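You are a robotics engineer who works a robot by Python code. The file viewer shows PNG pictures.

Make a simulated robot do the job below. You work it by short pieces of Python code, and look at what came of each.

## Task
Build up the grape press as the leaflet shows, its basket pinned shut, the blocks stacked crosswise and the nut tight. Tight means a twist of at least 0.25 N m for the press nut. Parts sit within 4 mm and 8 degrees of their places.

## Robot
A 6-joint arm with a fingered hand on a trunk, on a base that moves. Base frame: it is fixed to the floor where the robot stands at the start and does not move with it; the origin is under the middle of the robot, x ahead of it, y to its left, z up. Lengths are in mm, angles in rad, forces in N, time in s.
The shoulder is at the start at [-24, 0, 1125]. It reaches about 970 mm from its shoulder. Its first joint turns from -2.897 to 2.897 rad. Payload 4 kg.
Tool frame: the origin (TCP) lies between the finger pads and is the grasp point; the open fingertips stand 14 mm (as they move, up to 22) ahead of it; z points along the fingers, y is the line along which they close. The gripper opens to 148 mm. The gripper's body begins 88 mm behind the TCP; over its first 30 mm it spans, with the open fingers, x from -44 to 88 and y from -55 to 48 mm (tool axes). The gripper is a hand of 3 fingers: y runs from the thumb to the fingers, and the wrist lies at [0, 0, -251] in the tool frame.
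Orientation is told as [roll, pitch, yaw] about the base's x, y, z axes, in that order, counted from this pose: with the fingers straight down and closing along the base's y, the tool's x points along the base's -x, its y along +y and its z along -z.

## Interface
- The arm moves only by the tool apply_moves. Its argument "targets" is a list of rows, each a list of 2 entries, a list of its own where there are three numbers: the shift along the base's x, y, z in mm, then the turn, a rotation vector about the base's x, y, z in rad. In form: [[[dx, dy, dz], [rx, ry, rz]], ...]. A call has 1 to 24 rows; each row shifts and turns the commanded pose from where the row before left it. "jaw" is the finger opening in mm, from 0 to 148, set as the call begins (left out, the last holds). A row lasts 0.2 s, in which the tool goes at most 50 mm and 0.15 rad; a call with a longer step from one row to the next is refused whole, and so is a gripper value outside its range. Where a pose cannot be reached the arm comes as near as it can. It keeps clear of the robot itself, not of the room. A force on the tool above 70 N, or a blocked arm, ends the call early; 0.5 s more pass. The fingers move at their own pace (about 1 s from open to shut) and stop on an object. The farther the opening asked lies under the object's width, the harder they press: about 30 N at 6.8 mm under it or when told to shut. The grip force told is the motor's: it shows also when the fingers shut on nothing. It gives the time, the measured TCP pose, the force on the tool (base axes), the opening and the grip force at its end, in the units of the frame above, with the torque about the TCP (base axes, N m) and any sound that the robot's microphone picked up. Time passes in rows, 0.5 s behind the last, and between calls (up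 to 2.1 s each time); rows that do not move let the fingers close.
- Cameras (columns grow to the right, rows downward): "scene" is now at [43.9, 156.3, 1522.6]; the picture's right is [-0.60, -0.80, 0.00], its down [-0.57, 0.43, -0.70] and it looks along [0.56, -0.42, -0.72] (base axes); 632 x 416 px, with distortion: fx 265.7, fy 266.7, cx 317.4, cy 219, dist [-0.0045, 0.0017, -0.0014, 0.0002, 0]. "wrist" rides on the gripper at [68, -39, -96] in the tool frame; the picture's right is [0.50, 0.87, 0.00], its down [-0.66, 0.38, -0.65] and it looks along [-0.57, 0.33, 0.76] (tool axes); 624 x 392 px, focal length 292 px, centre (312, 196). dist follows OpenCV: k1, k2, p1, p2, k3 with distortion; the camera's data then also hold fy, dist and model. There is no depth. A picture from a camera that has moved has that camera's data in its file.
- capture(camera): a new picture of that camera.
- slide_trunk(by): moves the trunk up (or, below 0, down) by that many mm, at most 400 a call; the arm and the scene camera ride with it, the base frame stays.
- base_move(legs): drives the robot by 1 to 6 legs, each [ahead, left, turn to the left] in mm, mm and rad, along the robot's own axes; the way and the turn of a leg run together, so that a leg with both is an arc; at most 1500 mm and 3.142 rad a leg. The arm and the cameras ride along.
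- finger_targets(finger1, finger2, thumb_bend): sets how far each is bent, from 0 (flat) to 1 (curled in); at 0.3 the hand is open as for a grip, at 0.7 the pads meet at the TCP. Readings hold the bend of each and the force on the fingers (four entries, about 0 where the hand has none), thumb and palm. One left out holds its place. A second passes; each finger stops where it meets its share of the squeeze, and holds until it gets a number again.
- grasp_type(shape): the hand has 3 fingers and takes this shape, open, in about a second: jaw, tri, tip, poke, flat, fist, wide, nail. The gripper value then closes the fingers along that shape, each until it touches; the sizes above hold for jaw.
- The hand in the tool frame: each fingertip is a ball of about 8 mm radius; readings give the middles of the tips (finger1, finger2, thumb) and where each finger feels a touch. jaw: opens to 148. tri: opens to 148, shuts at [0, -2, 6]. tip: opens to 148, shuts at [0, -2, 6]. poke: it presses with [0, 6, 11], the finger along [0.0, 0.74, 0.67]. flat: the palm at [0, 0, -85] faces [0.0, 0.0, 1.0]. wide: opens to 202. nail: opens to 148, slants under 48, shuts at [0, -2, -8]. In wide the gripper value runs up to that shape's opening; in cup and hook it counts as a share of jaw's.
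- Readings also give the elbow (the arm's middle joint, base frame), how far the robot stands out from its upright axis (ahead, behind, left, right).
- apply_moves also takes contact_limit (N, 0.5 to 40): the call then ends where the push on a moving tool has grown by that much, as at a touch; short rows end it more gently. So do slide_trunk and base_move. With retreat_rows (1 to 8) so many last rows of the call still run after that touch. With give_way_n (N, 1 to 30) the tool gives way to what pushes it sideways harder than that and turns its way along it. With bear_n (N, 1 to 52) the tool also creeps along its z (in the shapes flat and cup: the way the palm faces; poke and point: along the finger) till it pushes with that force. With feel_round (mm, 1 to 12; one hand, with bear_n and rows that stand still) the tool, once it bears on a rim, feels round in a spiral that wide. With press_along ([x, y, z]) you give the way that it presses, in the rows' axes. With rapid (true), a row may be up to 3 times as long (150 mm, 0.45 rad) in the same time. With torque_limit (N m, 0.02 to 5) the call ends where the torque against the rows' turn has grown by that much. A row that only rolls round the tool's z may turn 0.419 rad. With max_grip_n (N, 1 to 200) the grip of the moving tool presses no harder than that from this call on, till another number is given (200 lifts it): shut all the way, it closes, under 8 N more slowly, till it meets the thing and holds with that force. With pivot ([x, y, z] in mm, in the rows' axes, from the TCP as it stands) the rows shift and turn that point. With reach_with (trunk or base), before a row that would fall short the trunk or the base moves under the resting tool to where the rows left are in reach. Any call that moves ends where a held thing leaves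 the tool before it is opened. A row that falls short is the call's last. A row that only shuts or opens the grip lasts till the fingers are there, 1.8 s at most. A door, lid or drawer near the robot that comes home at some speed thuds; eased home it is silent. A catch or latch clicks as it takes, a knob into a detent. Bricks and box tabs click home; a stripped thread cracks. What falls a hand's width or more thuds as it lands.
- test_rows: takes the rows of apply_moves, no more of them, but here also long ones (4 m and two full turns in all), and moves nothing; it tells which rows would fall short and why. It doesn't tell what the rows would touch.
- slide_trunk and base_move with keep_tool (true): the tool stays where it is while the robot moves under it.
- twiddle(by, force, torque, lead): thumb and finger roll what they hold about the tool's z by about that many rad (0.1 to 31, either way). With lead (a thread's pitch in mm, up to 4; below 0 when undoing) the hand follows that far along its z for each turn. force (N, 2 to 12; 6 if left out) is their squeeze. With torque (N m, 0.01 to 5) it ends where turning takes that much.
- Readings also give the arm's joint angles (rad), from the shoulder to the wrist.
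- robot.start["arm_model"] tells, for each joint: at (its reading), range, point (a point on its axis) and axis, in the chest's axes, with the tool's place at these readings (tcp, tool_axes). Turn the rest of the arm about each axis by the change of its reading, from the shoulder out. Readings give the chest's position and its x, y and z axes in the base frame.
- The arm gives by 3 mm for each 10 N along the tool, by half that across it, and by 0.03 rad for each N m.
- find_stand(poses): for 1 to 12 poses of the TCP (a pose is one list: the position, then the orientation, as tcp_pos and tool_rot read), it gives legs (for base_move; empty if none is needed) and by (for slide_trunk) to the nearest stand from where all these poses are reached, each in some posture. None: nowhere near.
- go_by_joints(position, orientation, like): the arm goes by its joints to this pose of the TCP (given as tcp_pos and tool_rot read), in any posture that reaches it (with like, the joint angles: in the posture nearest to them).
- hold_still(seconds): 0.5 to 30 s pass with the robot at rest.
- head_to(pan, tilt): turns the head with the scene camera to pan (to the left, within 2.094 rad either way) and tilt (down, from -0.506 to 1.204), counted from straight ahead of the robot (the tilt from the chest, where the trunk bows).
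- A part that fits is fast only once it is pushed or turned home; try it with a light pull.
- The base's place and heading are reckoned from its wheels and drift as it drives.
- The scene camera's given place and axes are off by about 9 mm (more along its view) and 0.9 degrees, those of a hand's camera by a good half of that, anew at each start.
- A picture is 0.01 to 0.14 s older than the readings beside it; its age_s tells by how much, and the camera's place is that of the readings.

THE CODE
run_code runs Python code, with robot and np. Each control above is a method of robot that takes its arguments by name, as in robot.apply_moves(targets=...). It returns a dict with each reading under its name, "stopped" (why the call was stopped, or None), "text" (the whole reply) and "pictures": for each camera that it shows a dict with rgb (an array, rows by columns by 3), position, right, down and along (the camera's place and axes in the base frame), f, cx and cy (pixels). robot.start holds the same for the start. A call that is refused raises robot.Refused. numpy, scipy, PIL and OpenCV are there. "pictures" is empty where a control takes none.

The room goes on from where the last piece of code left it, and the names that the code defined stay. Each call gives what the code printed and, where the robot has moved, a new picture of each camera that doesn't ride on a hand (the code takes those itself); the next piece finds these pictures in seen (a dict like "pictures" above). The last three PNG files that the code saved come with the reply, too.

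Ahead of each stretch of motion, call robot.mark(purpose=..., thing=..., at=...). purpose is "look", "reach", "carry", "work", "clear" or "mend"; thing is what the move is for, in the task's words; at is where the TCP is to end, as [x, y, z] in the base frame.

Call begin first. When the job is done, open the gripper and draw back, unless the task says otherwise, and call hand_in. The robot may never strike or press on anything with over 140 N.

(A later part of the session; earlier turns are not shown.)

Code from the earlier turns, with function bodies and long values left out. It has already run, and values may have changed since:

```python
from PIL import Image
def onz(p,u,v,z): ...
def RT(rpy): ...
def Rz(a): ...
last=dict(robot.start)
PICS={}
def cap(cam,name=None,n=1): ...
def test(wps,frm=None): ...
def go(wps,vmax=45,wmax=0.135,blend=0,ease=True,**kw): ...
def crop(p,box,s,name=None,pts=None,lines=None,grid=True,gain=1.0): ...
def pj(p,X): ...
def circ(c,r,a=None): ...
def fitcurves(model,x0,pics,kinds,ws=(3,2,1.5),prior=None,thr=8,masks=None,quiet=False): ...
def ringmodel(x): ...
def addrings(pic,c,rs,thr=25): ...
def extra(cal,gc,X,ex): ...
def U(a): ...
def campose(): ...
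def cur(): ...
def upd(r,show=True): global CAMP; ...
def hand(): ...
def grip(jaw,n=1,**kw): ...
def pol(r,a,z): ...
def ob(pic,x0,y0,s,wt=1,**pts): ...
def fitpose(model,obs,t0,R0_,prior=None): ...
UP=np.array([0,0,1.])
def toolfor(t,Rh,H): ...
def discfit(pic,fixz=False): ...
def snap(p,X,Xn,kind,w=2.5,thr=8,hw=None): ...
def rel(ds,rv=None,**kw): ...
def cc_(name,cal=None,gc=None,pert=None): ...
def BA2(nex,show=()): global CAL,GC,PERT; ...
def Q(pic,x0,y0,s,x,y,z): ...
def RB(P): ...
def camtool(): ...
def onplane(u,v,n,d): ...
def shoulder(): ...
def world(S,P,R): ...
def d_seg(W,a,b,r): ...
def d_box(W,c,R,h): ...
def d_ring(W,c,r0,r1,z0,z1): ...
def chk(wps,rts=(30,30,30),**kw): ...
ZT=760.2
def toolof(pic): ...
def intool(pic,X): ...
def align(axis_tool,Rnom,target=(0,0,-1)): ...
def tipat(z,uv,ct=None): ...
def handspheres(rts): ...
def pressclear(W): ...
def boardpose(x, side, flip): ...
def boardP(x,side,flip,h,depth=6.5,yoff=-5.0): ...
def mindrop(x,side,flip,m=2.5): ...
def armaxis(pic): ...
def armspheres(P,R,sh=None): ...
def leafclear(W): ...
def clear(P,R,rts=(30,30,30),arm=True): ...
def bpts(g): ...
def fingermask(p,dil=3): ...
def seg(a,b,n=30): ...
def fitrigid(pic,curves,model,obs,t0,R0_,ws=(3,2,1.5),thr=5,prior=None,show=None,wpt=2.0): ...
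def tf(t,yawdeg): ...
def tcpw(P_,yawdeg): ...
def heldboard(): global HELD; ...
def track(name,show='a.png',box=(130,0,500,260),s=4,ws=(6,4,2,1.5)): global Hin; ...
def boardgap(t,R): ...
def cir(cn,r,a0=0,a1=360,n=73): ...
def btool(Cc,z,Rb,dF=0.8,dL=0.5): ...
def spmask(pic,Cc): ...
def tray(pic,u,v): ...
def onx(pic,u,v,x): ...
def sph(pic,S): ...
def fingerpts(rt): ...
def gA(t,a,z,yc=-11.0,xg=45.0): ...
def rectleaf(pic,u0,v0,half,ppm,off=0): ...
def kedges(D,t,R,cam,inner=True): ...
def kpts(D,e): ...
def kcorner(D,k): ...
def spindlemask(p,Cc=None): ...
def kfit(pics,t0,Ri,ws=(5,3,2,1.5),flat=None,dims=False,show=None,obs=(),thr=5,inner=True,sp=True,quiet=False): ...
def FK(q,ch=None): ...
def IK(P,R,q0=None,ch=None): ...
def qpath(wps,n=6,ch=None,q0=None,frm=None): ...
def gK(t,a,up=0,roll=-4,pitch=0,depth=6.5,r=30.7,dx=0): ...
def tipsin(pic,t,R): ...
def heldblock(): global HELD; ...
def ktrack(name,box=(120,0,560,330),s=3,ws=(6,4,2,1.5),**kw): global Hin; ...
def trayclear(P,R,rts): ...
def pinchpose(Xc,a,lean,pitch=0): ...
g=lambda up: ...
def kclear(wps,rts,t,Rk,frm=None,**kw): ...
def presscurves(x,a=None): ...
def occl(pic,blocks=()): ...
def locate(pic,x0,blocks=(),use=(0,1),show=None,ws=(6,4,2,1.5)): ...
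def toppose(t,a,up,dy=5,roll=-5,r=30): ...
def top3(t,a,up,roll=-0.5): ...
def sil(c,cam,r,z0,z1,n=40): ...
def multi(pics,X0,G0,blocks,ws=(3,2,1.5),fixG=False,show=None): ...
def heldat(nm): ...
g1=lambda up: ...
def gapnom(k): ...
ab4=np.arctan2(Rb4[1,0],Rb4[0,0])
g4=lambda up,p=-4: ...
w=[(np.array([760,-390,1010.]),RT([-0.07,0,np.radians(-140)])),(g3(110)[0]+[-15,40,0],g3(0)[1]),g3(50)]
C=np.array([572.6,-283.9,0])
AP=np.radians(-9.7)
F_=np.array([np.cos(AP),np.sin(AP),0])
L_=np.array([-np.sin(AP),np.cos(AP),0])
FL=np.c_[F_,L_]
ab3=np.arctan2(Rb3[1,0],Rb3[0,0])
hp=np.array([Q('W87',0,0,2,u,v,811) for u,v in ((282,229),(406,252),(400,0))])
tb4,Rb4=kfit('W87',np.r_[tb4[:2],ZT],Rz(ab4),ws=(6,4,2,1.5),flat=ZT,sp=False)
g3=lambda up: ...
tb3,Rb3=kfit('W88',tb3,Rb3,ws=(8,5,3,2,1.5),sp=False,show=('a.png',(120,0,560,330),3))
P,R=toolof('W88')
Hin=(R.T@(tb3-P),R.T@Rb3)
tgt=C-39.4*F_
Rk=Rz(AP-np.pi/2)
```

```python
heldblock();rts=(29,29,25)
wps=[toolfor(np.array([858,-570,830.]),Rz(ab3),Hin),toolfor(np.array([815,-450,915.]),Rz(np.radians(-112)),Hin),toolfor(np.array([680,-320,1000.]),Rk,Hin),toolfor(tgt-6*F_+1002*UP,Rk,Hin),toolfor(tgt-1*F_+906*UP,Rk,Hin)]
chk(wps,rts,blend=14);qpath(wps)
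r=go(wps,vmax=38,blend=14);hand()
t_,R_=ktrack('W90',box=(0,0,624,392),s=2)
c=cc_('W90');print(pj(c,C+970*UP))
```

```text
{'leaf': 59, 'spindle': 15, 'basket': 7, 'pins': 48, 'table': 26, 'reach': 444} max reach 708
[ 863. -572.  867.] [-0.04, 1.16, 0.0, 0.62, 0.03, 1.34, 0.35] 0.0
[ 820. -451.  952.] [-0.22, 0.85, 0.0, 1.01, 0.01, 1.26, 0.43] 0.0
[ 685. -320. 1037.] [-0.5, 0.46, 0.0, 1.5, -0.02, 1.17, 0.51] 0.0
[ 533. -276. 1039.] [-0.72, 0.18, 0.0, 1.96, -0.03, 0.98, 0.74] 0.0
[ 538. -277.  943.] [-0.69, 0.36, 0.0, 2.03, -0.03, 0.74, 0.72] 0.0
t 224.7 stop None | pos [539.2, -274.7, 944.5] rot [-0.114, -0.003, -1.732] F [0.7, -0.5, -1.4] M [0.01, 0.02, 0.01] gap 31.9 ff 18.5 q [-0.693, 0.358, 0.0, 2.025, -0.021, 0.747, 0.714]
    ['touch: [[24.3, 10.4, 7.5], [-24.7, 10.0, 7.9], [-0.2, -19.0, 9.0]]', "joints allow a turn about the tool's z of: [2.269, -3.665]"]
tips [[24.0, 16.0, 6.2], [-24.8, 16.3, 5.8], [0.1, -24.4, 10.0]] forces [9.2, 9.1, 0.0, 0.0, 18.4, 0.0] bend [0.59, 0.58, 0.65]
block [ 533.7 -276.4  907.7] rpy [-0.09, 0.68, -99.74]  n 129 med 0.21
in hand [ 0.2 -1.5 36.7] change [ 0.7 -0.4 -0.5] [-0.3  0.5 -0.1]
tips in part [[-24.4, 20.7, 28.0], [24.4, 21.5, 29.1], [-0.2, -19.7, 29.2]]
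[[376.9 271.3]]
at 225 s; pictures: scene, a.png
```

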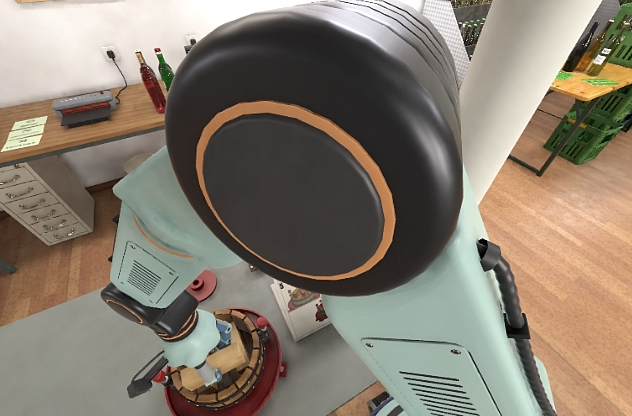

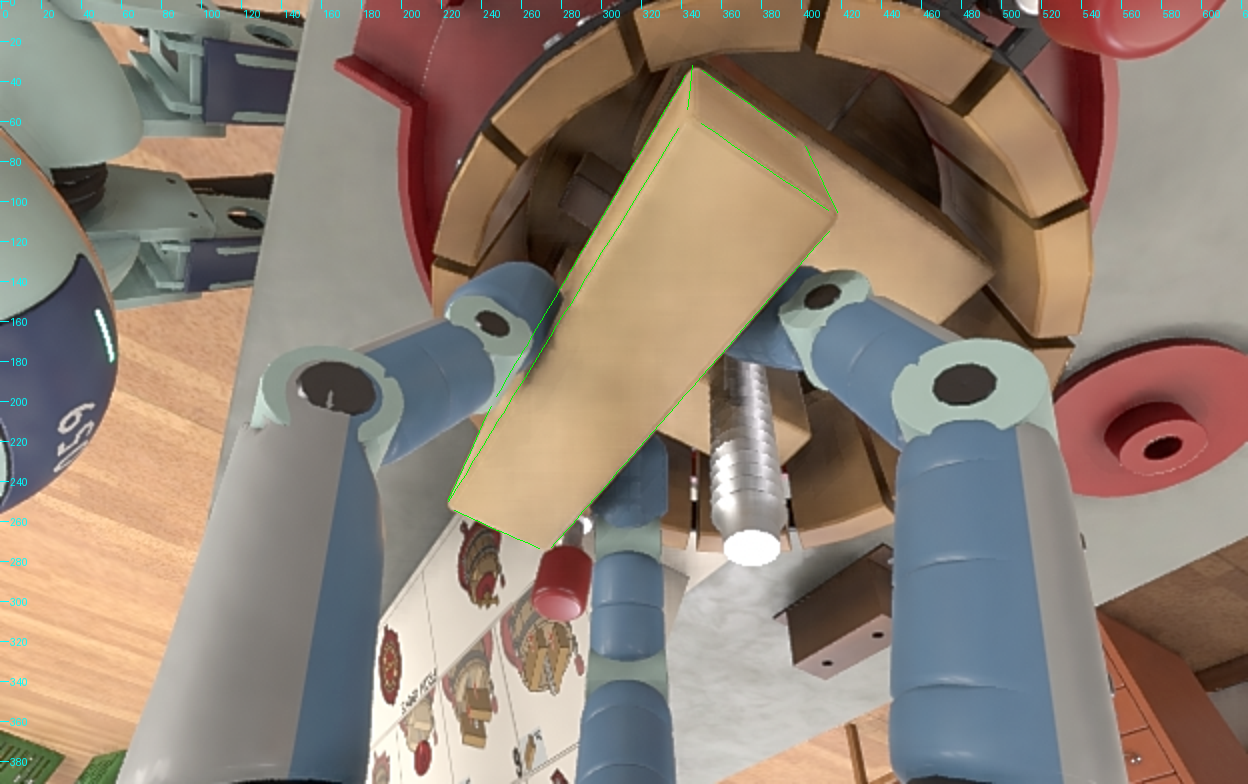

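```python
def sptop(pic,C0=None):
    C0=C if C0 is None else C0
    x=fitcurves(lambda x:[circ([x[0],x[1],970.2],x[2])],[C0[0],C0[1],5.5],[pic],['e'],ws=(6,4,3,2,1.5),thr=4);return np.r_[x[:2],0]
Cp=sptop('W90');print(((t_-Cp)@FL).round(1))
tg=Cp-38.5*F_-0.8*L_
wps=[toolfor(tg+903*UP,Rk,Hin),toolfor(tg+881*UP,Rk,Hin),toolfor(tg+874*UP,Rk,Hin)]
r=go(wps[:2],vmax=5,wmax=0.04,contact_limit=2.0,ease=False)
if not r['stopped']: r=rel([-1.5*UP]*5,contact_limit=2.5)
hand()
t_,R_=ktrack('W91',box=(0,0,624,392),s=2)
Cp=sptop('W91',Cp);print(((t_-Cp)@np.c_[F_,L_,UP]).round(1))
```

```text
fit [572.67, -285.34, 5.64] n 121 med 0.10
[-39.9   2.2]
t 226.4 stop None | pos [539.1, -278.9, 918.2] rot [-0.11, -0.014, -1.733] F [1.3, 0.8, -0.7] M [0.03, -0.04, 0.02] gap 31.9 ff 18.1 q [-0.688, 0.412, 0.0, 2.035, -0.04, 0.688, 0.726]
    ['touch: [[24.4, 11.6, 7.0], [-24.8, 9.2, 8.0], [0.2, -18.4, 8.7]]', "joints allow a turn about the tool's z of: [2.269, -3.665]"]
t 227.7 stop stopped in row 4: the force on the tool changed by as much as was asked; the commanded pose now lies on the row's line, as far along as the tool got | pos [538.7, -277.8, 914.8] rot [-0.11, -0.014, -1.733] F [-0.2, 0.2, 0.4] M [0.02, 0.02, 0.01] gap 32.0 ff 18.5 q [-0.686, 0.417, 0.0, 2.035, -0.04, 0.682, 0.724]
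    ['touch: [[23.4, 10.8, 8.5], [-25.0, 10.0, 7.6], [-0.7, -18.5, 9.4]]', "joints allow a turn about the tool's z of: [2.269, -3.665]", "stopped in row 4: the force on the tool changed by as much as was asked; the commanded pose now lies on the row's line, as far along as the tool got"]
tips [[24.0, 16.0, 6.2], [-24.8, 16.3, 5.8], [0.1, -24.4, 10.0]] forces [9.7, 9.3, 0.0, 0.1, 18.7, 0.1] bend [0.59, 0.58, 0.65]
block [ 535.4 -277.5  879.4] rpy [1.18, 0.28, -99.27]  n 105 med 0.29
in hand [ 0.4 -1.5 36.3] change [ 0.2  0.  -0.4] [-1.   0.2 -0.5]
tips in part [[-24.1, 21.3, 27.1], [24.6, 21.7, 28.4], [-0.2, -19.2, 29.1]]
fit [573.35, -283.42, 5.62] n 121 med 0.10
[-38.4  -0.6 879.4]
at 228 s; pictures: scene, a.png
```

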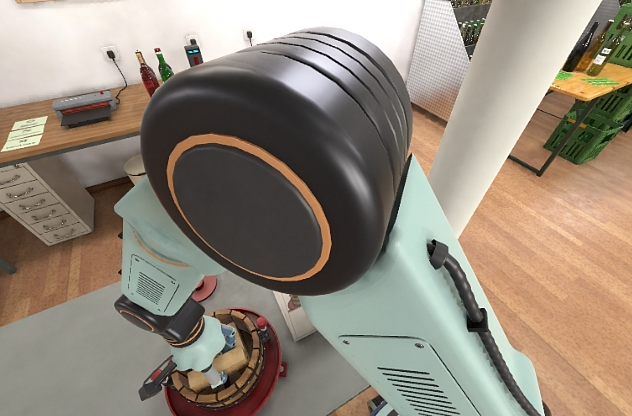

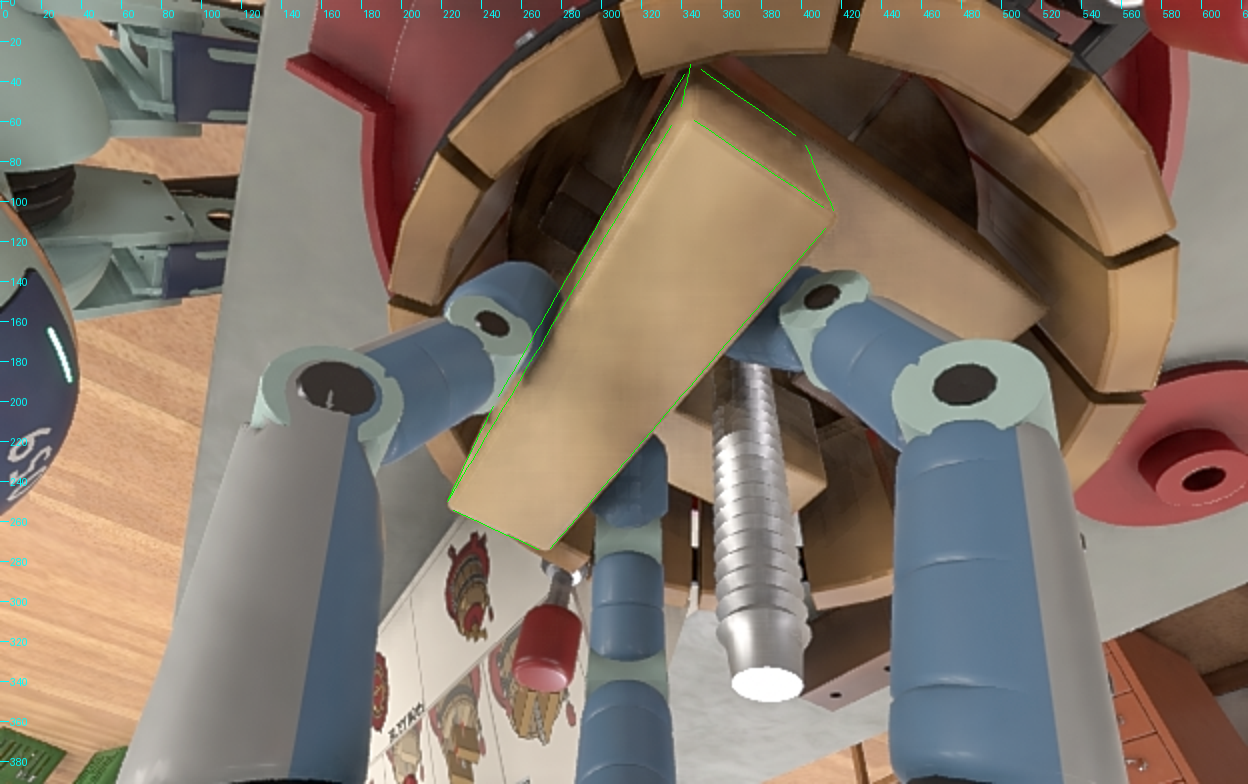

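```python
robot.mark(purpose='clear',thing='third block',at=[float(v) for v in cur()[0]+[0,0,100]])
r=upd(robot.finger_targets(finger1=0.55,finger2=0.55,thumb_bend=0.54));hand();HELD=None
cap('wrist','W92',6)
tk3,Rk3=kfit('W92',t_,Rk,ws=(6,4,2,1.5),flat=878.5,thr=3,show=('a.png',(120,0,560,380),3));tipsin('W92',tk3,Rk3)
Cp=sptop('W92',Cp);print(((tk3-Cp)@np.c_[F_,L_,UP]).round(1))
```

```text
t 228.8 stop None | pos [539.2, -278.7, 915.5] rot [-0.11, -0.014, -1.733] F [0.6, 1.0, -0.2] M [0.0, 0.0, 0.01] gap 49.7 ff 0.4 q [-0.686, 0.415, 0.0, 2.039, -0.04, 0.681, 0.724]
    ['mean force: [-0.12, -0.2, -0.28]']
tips [[30.5, 18.4, 5.8], [-31.1, 19.0, 6.0], [0.0, -38.1, 6.4]] forces [0.4, 0.1, 0.1, 0.0, 0.1, 0.0] bend [0.55, 0.55, 0.54]
block [ 534.  -278.3  879.7] rpy [-0.01, 0.0, -99.33]  n 153 med 0.23
tips in part [[-29.9, 23.1, 28.2], [31.7, 23.7, 28.8], [0.6, -33.1, 34.2]]
fit [572.96, -285.36, 5.69] n 121 med 0.10
[-39.6   0.4 879.7]
at 229 s; pictures: scene, a.png
```

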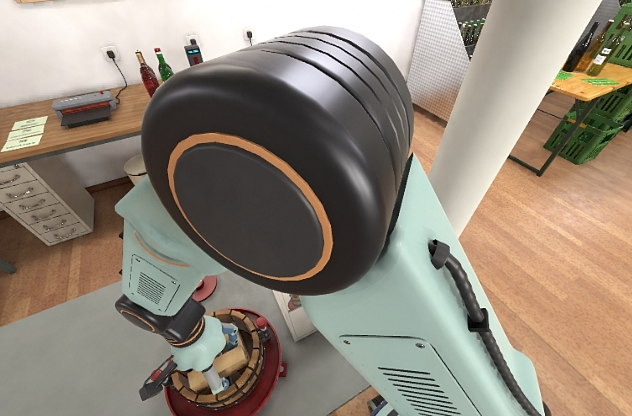

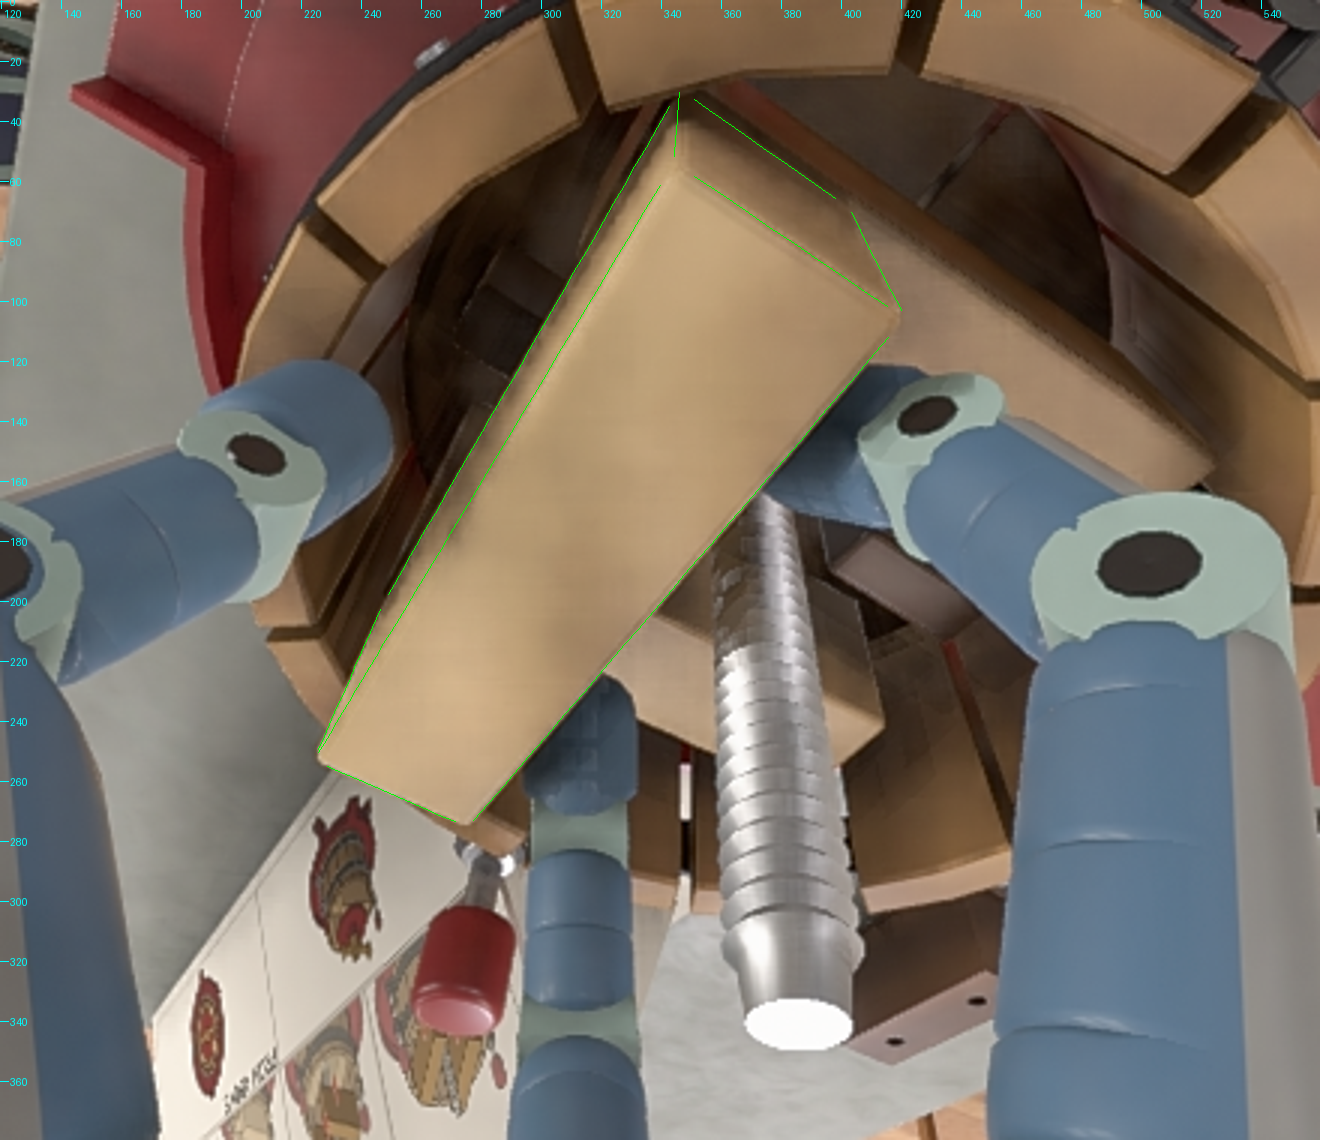

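```python
P,R=cur();ab4=np.radians(-3.0)
g4=lambda up:gK(np.r_[tb4[:2],ZT],ab4,up,roll=-4,pitch=-2,depth=12,r=28.5)
w=[(P+2*F_+35*UP,R),(P+3*F_+95*UP,R),(np.array([610,-440,1088.]),RT([-0.07,0,np.radians(-70)])),(np.array([690,-740,1088.]),RT([-0.07,-0.03,np.radians(-20)])),(g4(190)[0]+[-15,25,0],g4(0)[1]),g4(50)]
chk(w,(41,41,41),blend=14);qpath(w);print(test(w))
```

```text
{'leaf': 42, 'spindle': 19, 'basket': 21, 'pins': 46, 'table': 68, 'reach': 444} max reach 685
[ 541. -280.  951.] [-0.69, 0.35, 0.0, 2.02, -0.04, 0.77, 0.72] 0.0
[ 542. -280. 1011.] [-0.7, 0.24, 0.0, 1.97, -0.03, 0.92, 0.72] 0.0
[ 610. -440. 1088.] [-0.32, 0.12, 0.0, 1.85, -0.06, 1.11, -0.16] 0.0
[ 690. -740. 1088.] [0.28, 0.39, 0.0, 1.44, -0.03, 1.15, -1.64] 0.0
[ 745. -870.  986.] [0.42, 0.8, 0.0, 1.01, 0.01, 1.15, -2.1] 0.0
[ 760. -895.  846.] [0.43, 1.07, 0.0, 0.87, 0.02, 1.01, -2.11] 0.0
every row is in reach
at 229 s; pictures: scene
```

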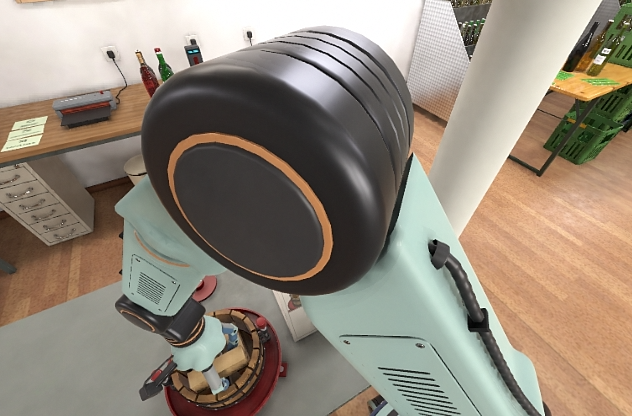

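```python
def azim(pic,u,v):
    c=cc_(pic);p=onz(c,u,v,c['position'][2]-300);d=(p-c['position'])[:2];return np.array(c['position'][:2]),d/np.linalg.norm(d)
rows=[];rhs=[]
for pic,u,v,s in (('S32',421,130,1),('S32',490,130,-1),('S33',438,150,1),('S33',508,150,-1)):
    o,d=azim(pic,u,v);n=np.array([d[1],-d[0]])*s;rows.append([n[0],n[1],-1]);rhs.append(n@o)
pil=np.linalg.lstsq(np.array(rows),np.array(rhs),rcond=None)[0];print(pil,np.linalg.norm(pil[:2]-tb4[:2])-pil[2])
if np.linalg.norm(pil[:2]-tb4[:2])-pil[2]>180:
    robot.mark(purpose='reach',thing='fourth block',at=[float(v) for v in g4(0)[0]])
    r=go(w,vmax=44,blend=14,jaw=66);hand()
    cap('wrist','W93',5)
    tb4,Rb4=kfit('W93',np.r_[tb4[:2],ZT],Rz(ab4),ws=(10,8,5,3,2,1.5),flat=ZT,show=('a.png',(0,0,624,392),2),sp=False);tipsin('W93',tb4,Rb4)
```

```text
[ 486.8 -957.6   78.2] 201.0522105282022
t 233.9 stop None | pos [760.9, -893.7, 845.2] rot [-0.07, -0.037, -0.055] F [0.1, -0.5, 0.3] M [0.0, 0.01, -0.02] gap 65.2 ff 0.1 q [0.431, 1.072, 0.0, 0.883, 0.019, 0.998, -2.108]
    ["joints allow a turn about the tool's z of: [5.061, -0.873]"]
tips [[35.3, 19.7, 5.2], [-35.1, 21.1, 6.2], [0.2, -40.8, 6.2]] forces [0.0, 0.0, 0.1, 0.0, 0.0, 0.0] bend [0.52, 0.52, 0.52]
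block [ 759.2 -900.1  760.2] rpy [-0.0, 0.0, -3.04]  n 169 med 0.20
tips in part [[-34.1, 26.2, 78.2], [36.3, 27.4, 79.6], [0.7, -34.3, 82.7]]
at 234 s; pictures: scene, a.png
```

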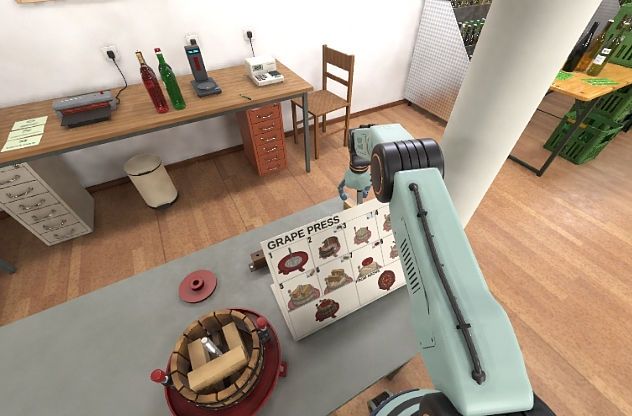

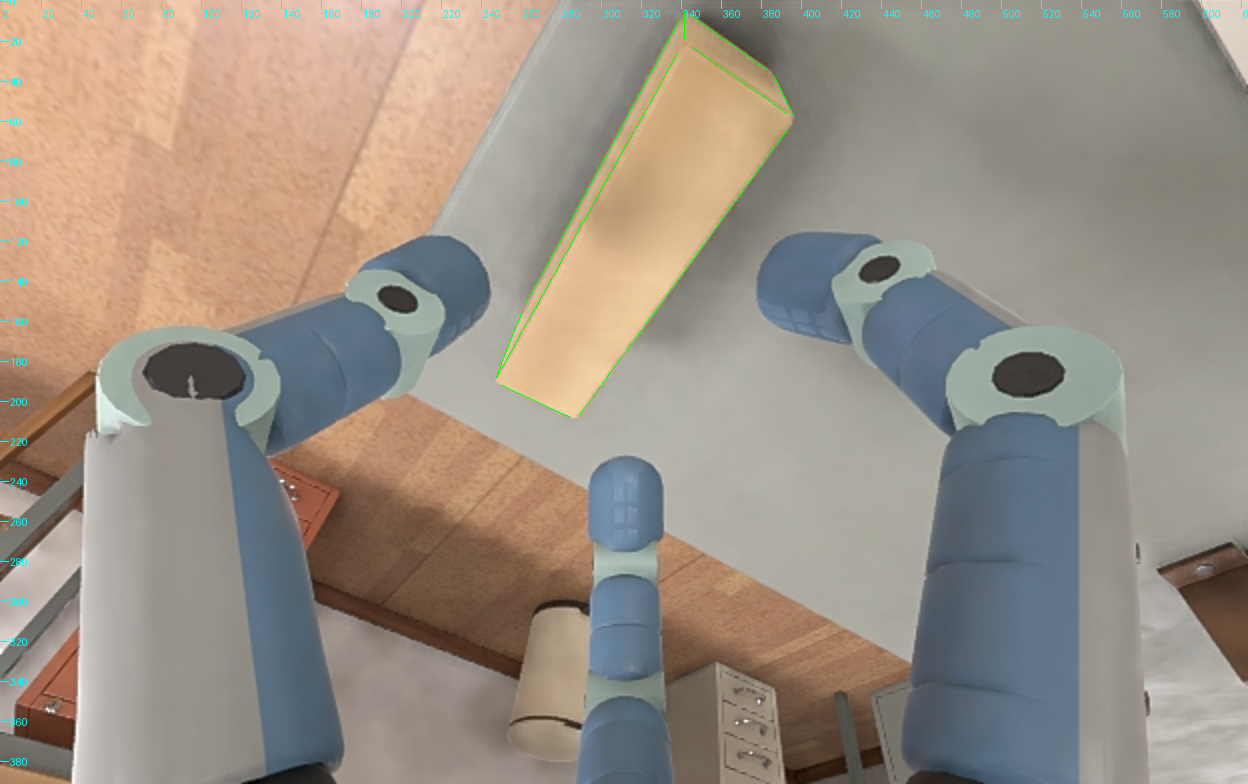

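```python
ab4=np.arctan2(Rb4[1,0],Rb4[0,0])
r=go([g4(0)],vmax=18)
r=upd(robot.finger_targets(finger1=0.592,finger2=0.592,thumb_bend=0.76));hand()
cap('wrist','W94',5)
tb4,Rb4=kfit('W94',tb4,Rb4,ws=(8,5,3,2,1.5),sp=False,show=('a.png',(120,0,560,330),3));tipsin('W94',tb4,Rb4);P,R=toolof('W94');Hin=(R.T@(tb4-P),R.T@Rb4)
tgt=C+39.4*F_;Rk=Rz(AP+np.pi/2)
if last['finger forces'][4]>5:
    robot.mark(purpose='carry',thing='fourth block',at=[float(v) for v in toolfor(tgt+877*UP,Rk,Hin)[0]])
    r=rel([4*UP,8*UP,4*UP]);hand()
    t_,R_=ktrack('W95',sp=False)
    heldblock();rts=(29,29,25)
    wps=[toolfor(np.array([755,-885,880.]),Rz(ab4),Hin),toolfor(np.array([748,-830,1020.]),Rz(np.radians(5)),Hin),toolfor(np.array([725,-680,1075.]),Rz(np.radians(35)),Hin),toolfor(np.array([690,-470,1075.]),Rz(np.radians(65)),Hin),toolfor(tgt+10*F_-20*L_+995*UP,Rk,Hin),toolfor(tgt+1*F_+906*UP,Rk,Hin)]
    chk(wps,rts,blend=14);qpath(wps);print(test(wps))
```

```text
t 235.3 stop None | pos [759.2, -894.9, 796.3] rot [-0.07, -0.037, -0.055] F [-0.9, 0.0, 0.0] M [0.03, -0.01, -0.02] gap 65.2 ff 0.1 q [0.429, 1.157, 0.0, 0.853, 0.019, 0.942, -2.108]
    ["joints allow a turn about the tool's z of: [5.061, -0.873]"]
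t 236.6 stop None | pos [759.4, -895.1, 797.3] rot [-0.071, -0.039, -0.054] F [-0.2, -0.4, 4.4] M [-0.06, 0.06, -0.01] gap 32.5 ff 16.8 q [0.429, 1.154, 0.0, 0.857, 0.017, 0.941, -2.107]
    ['mean force: [0.06, -0.44, 1.14]', 'touch: [[25.2, 11.0, 6.9], [-24.8, 11.5, 6.5], [-0.4, -18.6, 10.1]]']
tips [[25.2, 17.6, 6.9], [-25.0, 17.0, 6.3], [0.7, -24.1, 10.6]] forces [8.6, 8.6, 0.1, 0.1, 17.2, 0.0] bend [0.58, 0.58, 0.66]
block [ 760.  -899.1  759.6] rpy [0.64, 0.17, -3.1]  n 131 med 0.27
tips in part [[-25.5, 21.3, 27.8], [24.6, 20.7, 30.6], [-1.1, -20.6, 28.5]]
t 237.6 stop None | pos [758.5, -894.6, 811.1] rot [-0.068, -0.04, -0.055] F [0.5, -0.1, -1.1] M [0.02, -0.05, -0.02] gap 32.4 ff 17.4 q [0.431, 1.126, 0.0, 0.873, 0.019, 0.955, -2.108]
    ['touch: [[25.0, 10.3, 8.9], [-25.0, 9.9, 9.3], [-0.2, -20.5, 9.7]]', "joints allow a turn about the tool's z of: [5.061, -0.873]"]
tips [[25.5, 14.5, 5.7], [-24.5, 14.6, 5.8], [-0.1, -25.5, 10.9]] forces [8.9, 8.4, 0.0, 0.1, 17.3, 0.1] bend [0.59, 0.58, 0.65]
block [ 758.2 -899.8  774.3] rpy [4.39, 0.54, -3.08]  n 114 med 0.13
in hand [ 1.  -1.7 37.2] change [ 0.2 -0.5 -0.2] [-3.7  0.4  0.2]
tips in part [[-25.9, 20.5, 27.6], [24.0, 20.8, 29.9], [-0.2, -19.7, 29.5]]
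{'leaf': 20, 'spindle': 13, 'basket': 8, 'pins': 46, 'table': 26, 'reach': 438} max reach 680
[ 755. -878.  917.] [0.4, 0.88, 0.0, 1.07, -0.07, 0.96, -2.03] 0.0
[ 747. -823. 1057.] [0.35, 0.61, 0.0, 1.15, -0.06, 1.13, -2.14] 0.0
[ 720. -675. 1112.] [0.15, 0.31, 0.0, 1.5, -0.04, 1.06, -2.47] 0.0
[ 683. -468. 1112.] [-0.25, 0.14, 0.0, 1.76, -0.08, 0.97, -2.58] 0.0
[ 611. -311. 1032.] [-0.62, 0.18, 0.0, 1.99, -0.19, 0.73, -2.39] 0.0
[ 605. -290.  943.] [-0.66, 0.35, 0.0, 2.05, -0.27, 0.51, -2.25] 0.0
every row is in reach
at 238 s; pictures: scene, a.png
```

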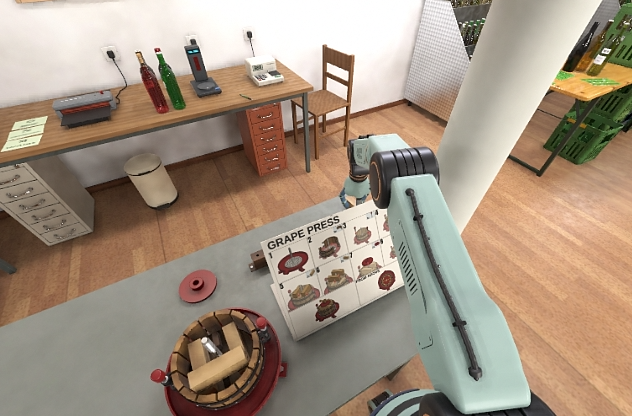

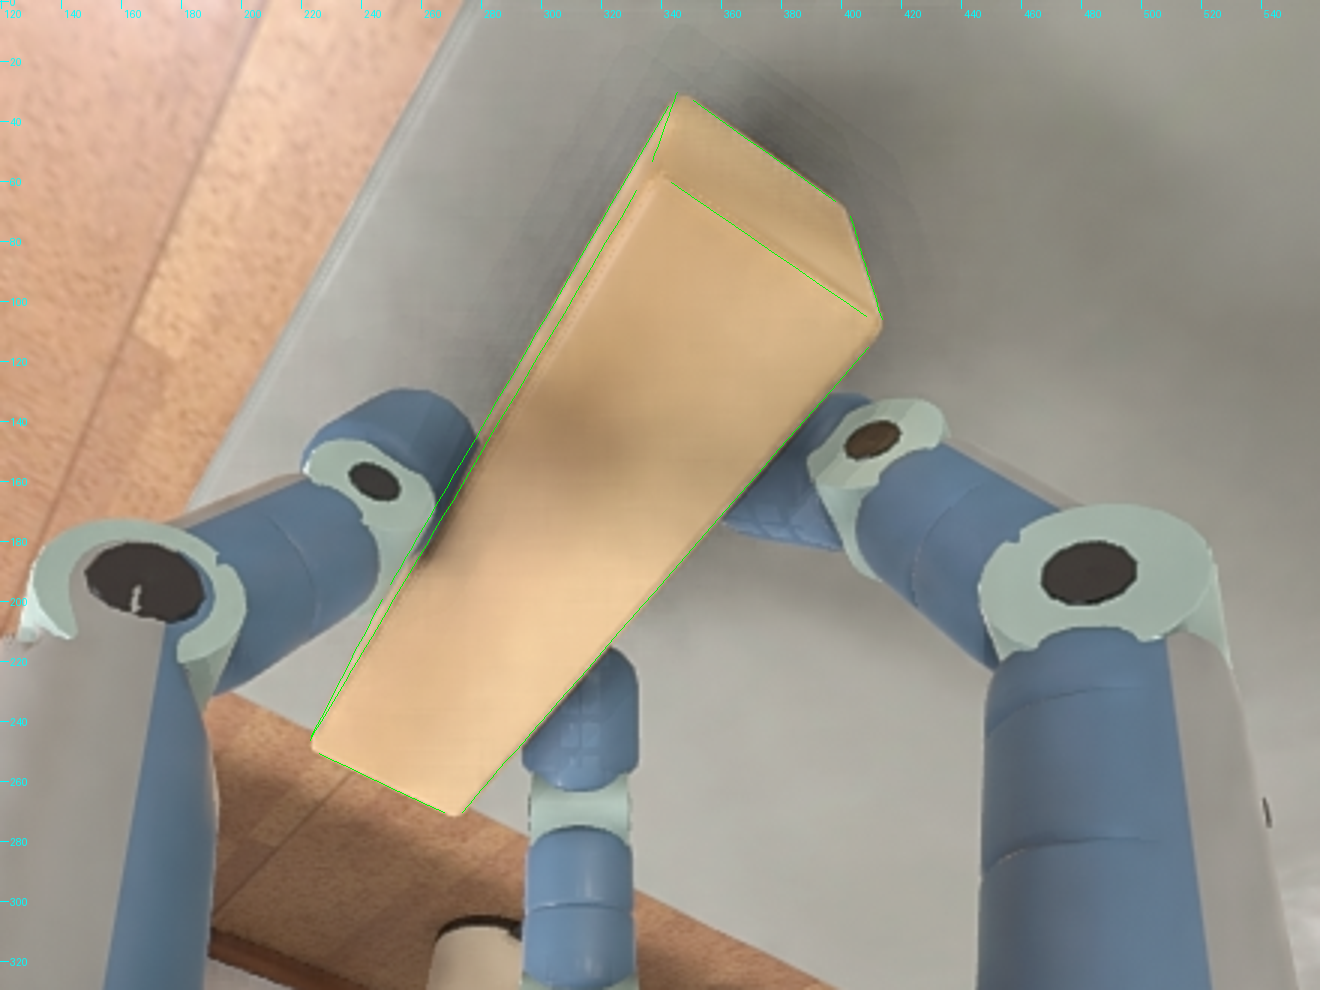

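```python
wps[3]=toolfor(np.array([700,-425,1068.]),Rz(np.radians(68)),Hin);wps[4]=toolfor(tgt+16*F_-14*L_+990*UP,Rk,Hin)
chk(wps,rts,blend=14)
r=go(wps,vmax=40,blend=14);hand()
t_,R_=ktrack('W96',box=(0,0,624,392),s=2)
Cp=sptop('W96');print(((t_-Cp)@np.c_[F_,L_,UP]).round(1))
```

```text
{'leaf': 35, 'spindle': 14, 'basket': 8, 'pins': 46, 'table': 26, 'reach': 438} max reach 680
t 243.6 stop None | pos [605.6, -289.8, 942.5] rot [-0.15, -0.045, 1.407] F [0.2, 0.2, -0.9] M [0.01, 0.0, 0.04] gap 32.1 ff 17.3 q [-0.658, 0.347, 0.0, 2.053, -0.283, 0.506, -2.244]
    ['touch: [[24.5, 9.7, 8.5], [-25.5, 8.7, 9.3], [-0.1, -20.7, 11.0]]', "joints allow a turn about the tool's z of: [5.236, -0.698]"]
tips [[24.6, 14.9, 4.6], [-23.7, 15.1, 6.5], [-0.1, -25.5, 10.9]] forces [8.6, 8.4, 0.1, 0.1, 17.1, 0.0] bend [0.59, 0.59, 0.65]
block [ 614.6 -292.7  906.9] rpy [-1.33, 0.6, 80.47]  n 114 med 0.23
in hand [ 0.9 -2.4 37.4] change [-0.1 -0.7  0.2] [ 1.   0.4 -0.2]
tips in part [[-25.4, 21.3, 29.0], [22.9, 21.3, 29.8], [-0.6, -19.5, 29.3]]
fit [572.57, -284.33, 5.52] n 89 med 0.13
[ 42.8  -1.1 906.9]
at 244 s; pictures: scene, a.png
```

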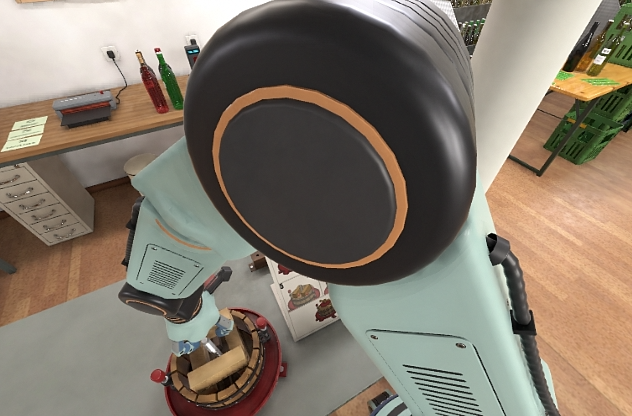

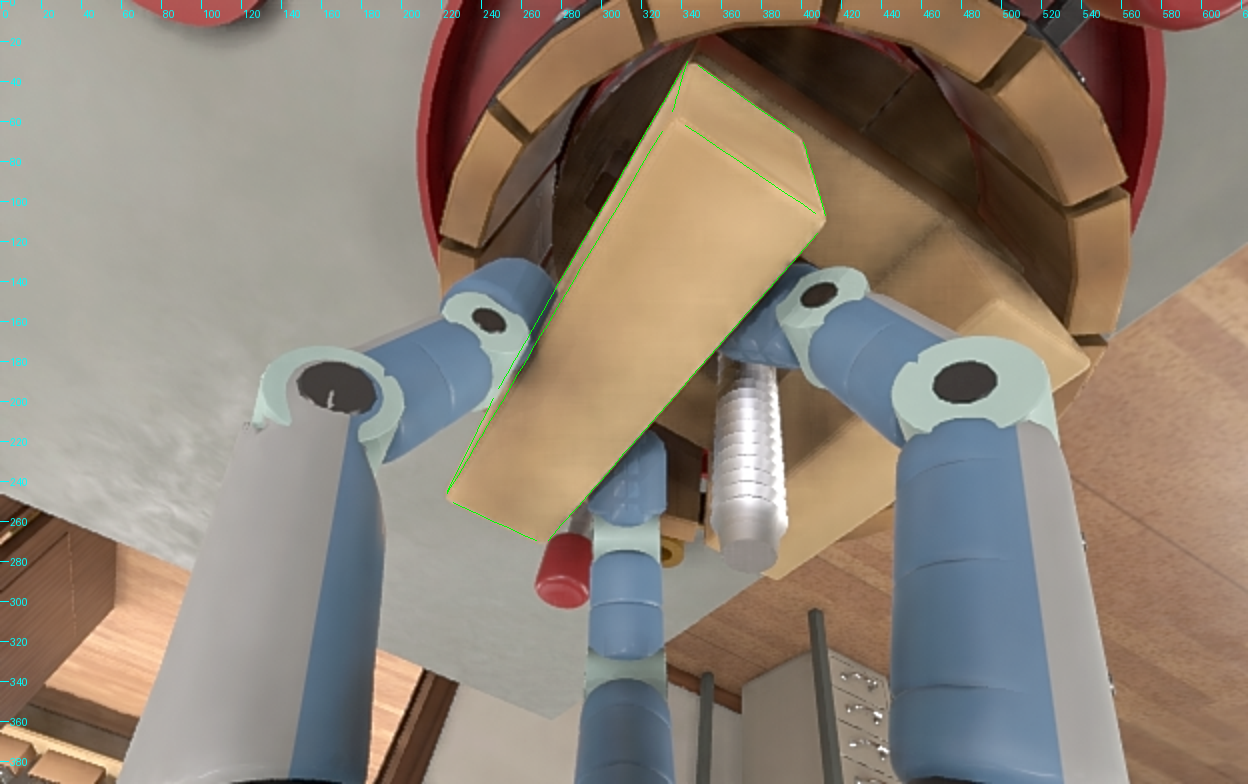

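```python
tg=Cp+39.3*F_-0.7*L_
wps=[toolfor(tg+903.5*UP,Rk,Hin),toolfor(tg+882*UP,Rk,Hin)]
r=go(wps,vmax=5,wmax=0.04,contact_limit=2.0,ease=False)
if not r['stopped']: r=rel([-1.5*UP]*6,contact_limit=2.5)
hand()
t_,R_=ktrack('W97',box=(0,0,624,392),s=2)
Cp=sptop('W97',Cp);print(((t_-Cp)@np.c_[F_,L_,UP]).round(1))
k3=kfit('W97',Cp-39*F_+878.5*UP,Rz(AP-np.pi/2),ws=(5,3,2,1.5),flat=878.5,thr=3,show=('b.png',(320,120,600,330),4));print(((k3[0]-Cp)@FL).round(1))
```

```text
t 245.3 stop None | pos [603.9, -288.4, 917.7] rot [-0.127, -0.059, 1.406] F [0.5, 1.2, -1.8] M [-0.01, 0.03, 0.02] gap 32.1 ff 16.8 q [-0.646, 0.396, 0.0, 2.059, -0.25, 0.454, -2.278]
    ['touch: [[23.9, 10.3, 9.0], [-25.2, 9.0, 8.6], [0.0, -21.4, 10.3]]', "joints allow a turn about the tool's z of: [5.236, -0.698]"]
t 246.6 stop stopped in row 4: the force on the tool changed by as much as was asked; the commanded pose now lies on the row's line, as far along as the tool got | pos [604.5, -288.6, 915.8] rot [-0.13, -0.059, 1.407] F [-0.4, -0.1, 1.0] M [0.02, 0.01, -0.01] gap 31.8 ff 17.5 q [-0.646, 0.403, 0.0, 2.061, -0.257, 0.447, -2.271]
    ['touch: [[23.9, 10.0, 8.7], [-24.7, 9.6, 8.9], [-0.2, -20.7, 10.5]]', "joints allow a turn about the tool's z of: [5.236, -0.698]", "stopped in row 4: the force on the tool changed by as much as was asked; the commanded pose now lies on the row's line, as far along as the tool got"]
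tips [[24.6, 14.9, 4.6], [-23.7, 15.1, 6.5], [-0.1, -25.5, 10.9]] forces [9.3, 8.3, 0.1, 0.0, 17.4, 0.0] bend [0.59, 0.59, 0.65]
block [ 610.1 -290.1  879.3] rpy [-0.31, 0.01, 80.19]  n 119 med 0.16
in hand [ 0.6 -2.5 37.4] change [-0.2 -0.1 -0. ] [0.2 0.1 0.2]
tips in part [[-25.8, 21.2, 29.0], [22.5, 21.5, 29.8], [-0.8, -19.5, 29.2]]
fit [571.22, -283.51, 5.56] n 115 med 0.10
[ 39.4   0.1 879.3]
block [ 533.4 -278.1  879.6] rpy [0.0, -0.0, -99.11]  n 80 med 0.15
[-38.1  -1.1]
at 247 s; pictures: scene, a.png, b.png
```

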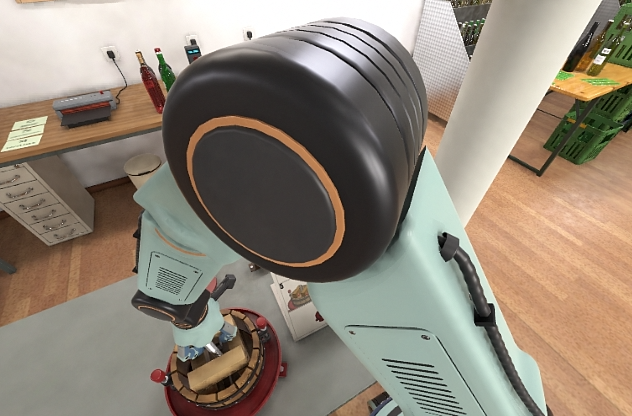

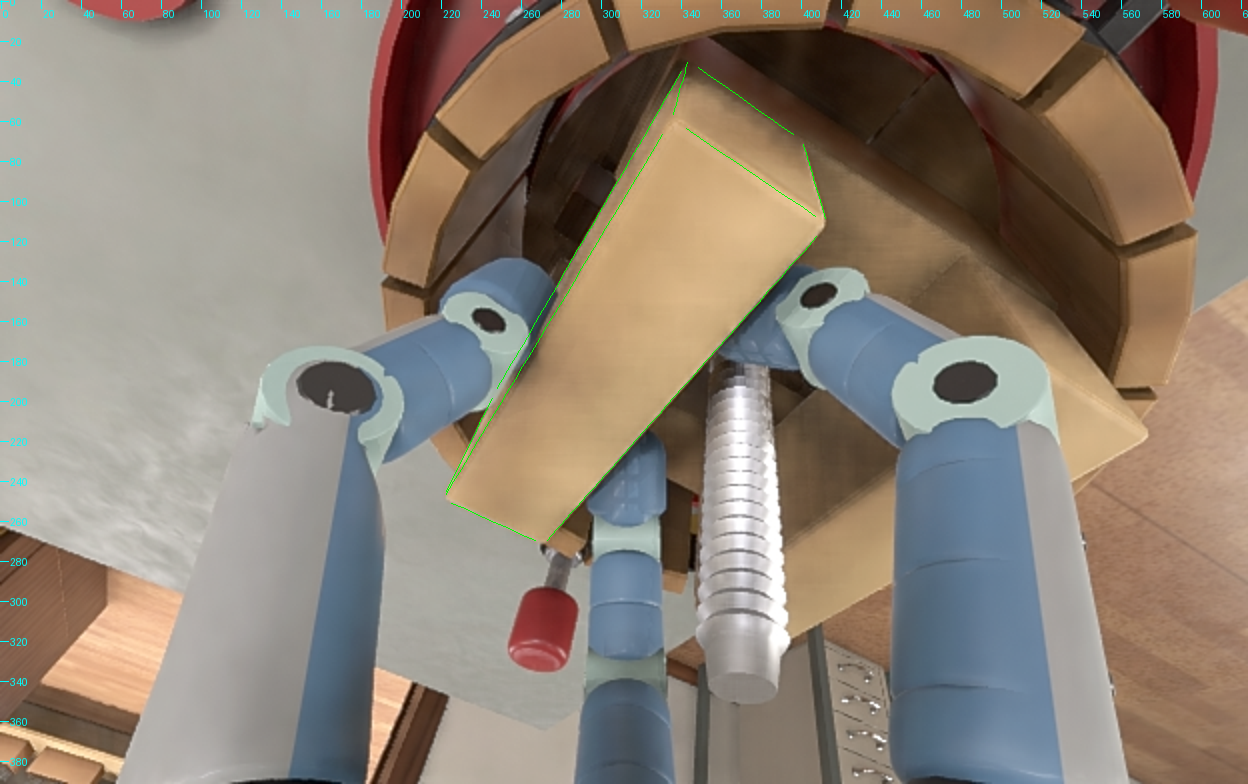

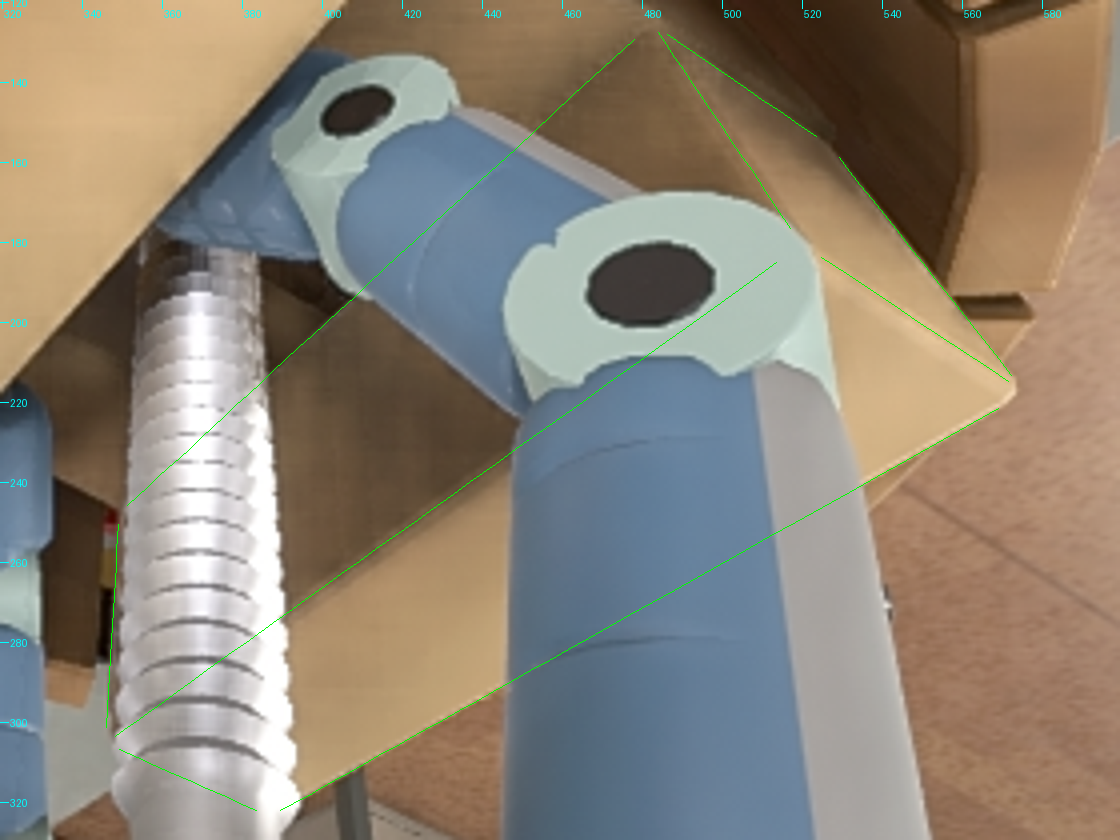

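```python
robot.mark(purpose='clear',thing='fourth block',at=[float(v) for v in cur()[0]+[0,0,100]])
r=upd(robot.finger_targets(finger1=0.555,finger2=0.555,thumb_bend=0.54));hand();HELD=None
cap('wrist','W98',6)
tk4,Rk4=kfit('W98',t_,Rk,ws=(6,4,2,1.5),flat=879,thr=3);tipsin('W98',tk4,Rk4)
Cp=sptop('W98',Cp);print(((tk4-Cp)@np.c_[F_,L_,UP]).round(1))
ims=[crop(PICS['W90'],(515,160,624,260),6,gain=1.3),crop(PICS['W50'],(200,225,309,325),6,gain=1.3),crop(PICS['W77'],(230,180,339,280),6,gain=1.3),crop(PICS['S33'],(170,262,224,312),12,gain=1.3)]
im=Image.new('RGB',(1308,1200))
for i,a in enumerate(ims): im.paste(a,((i%2)*654,(i//2)*600))
im.save('a.png')
```

```text
t 247.9 stop None | pos [604.5, -288.6, 915.5] rot [-0.127, -0.057, 1.407] F [-0.1, -0.2, -0.5] M [0.0, 0.02, -0.01] gap 49.3 ff 0.1 q [-0.644, 0.403, 0.0, 2.061, -0.255, 0.447, -2.272]
    ['mean force: [-0.08, 0.15, 0.04]']
tips [[31.4, 18.1, 6.1], [-31.8, 18.0, 5.5], [-0.2, -37.8, 5.8]] forces [0.0, 0.0, 0.0, 0.0, 0.0, 0.0] bend [0.55, 0.55, 0.54]
block [ 610.6 -290.3  879.5] rpy [-0.01, 0.0, 80.3]  n 157 med 0.24
tips in part [[-32.2, 24.8, 26.1], [30.9, 25.1, 30.4], [-0.8, -30.4, 35.4]]
fit [571.23, -283.45, 5.56] n 113 med 0.11
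[ 39.9  -0.1 879.5]
at 248 s; pictures: scene, a.png
```

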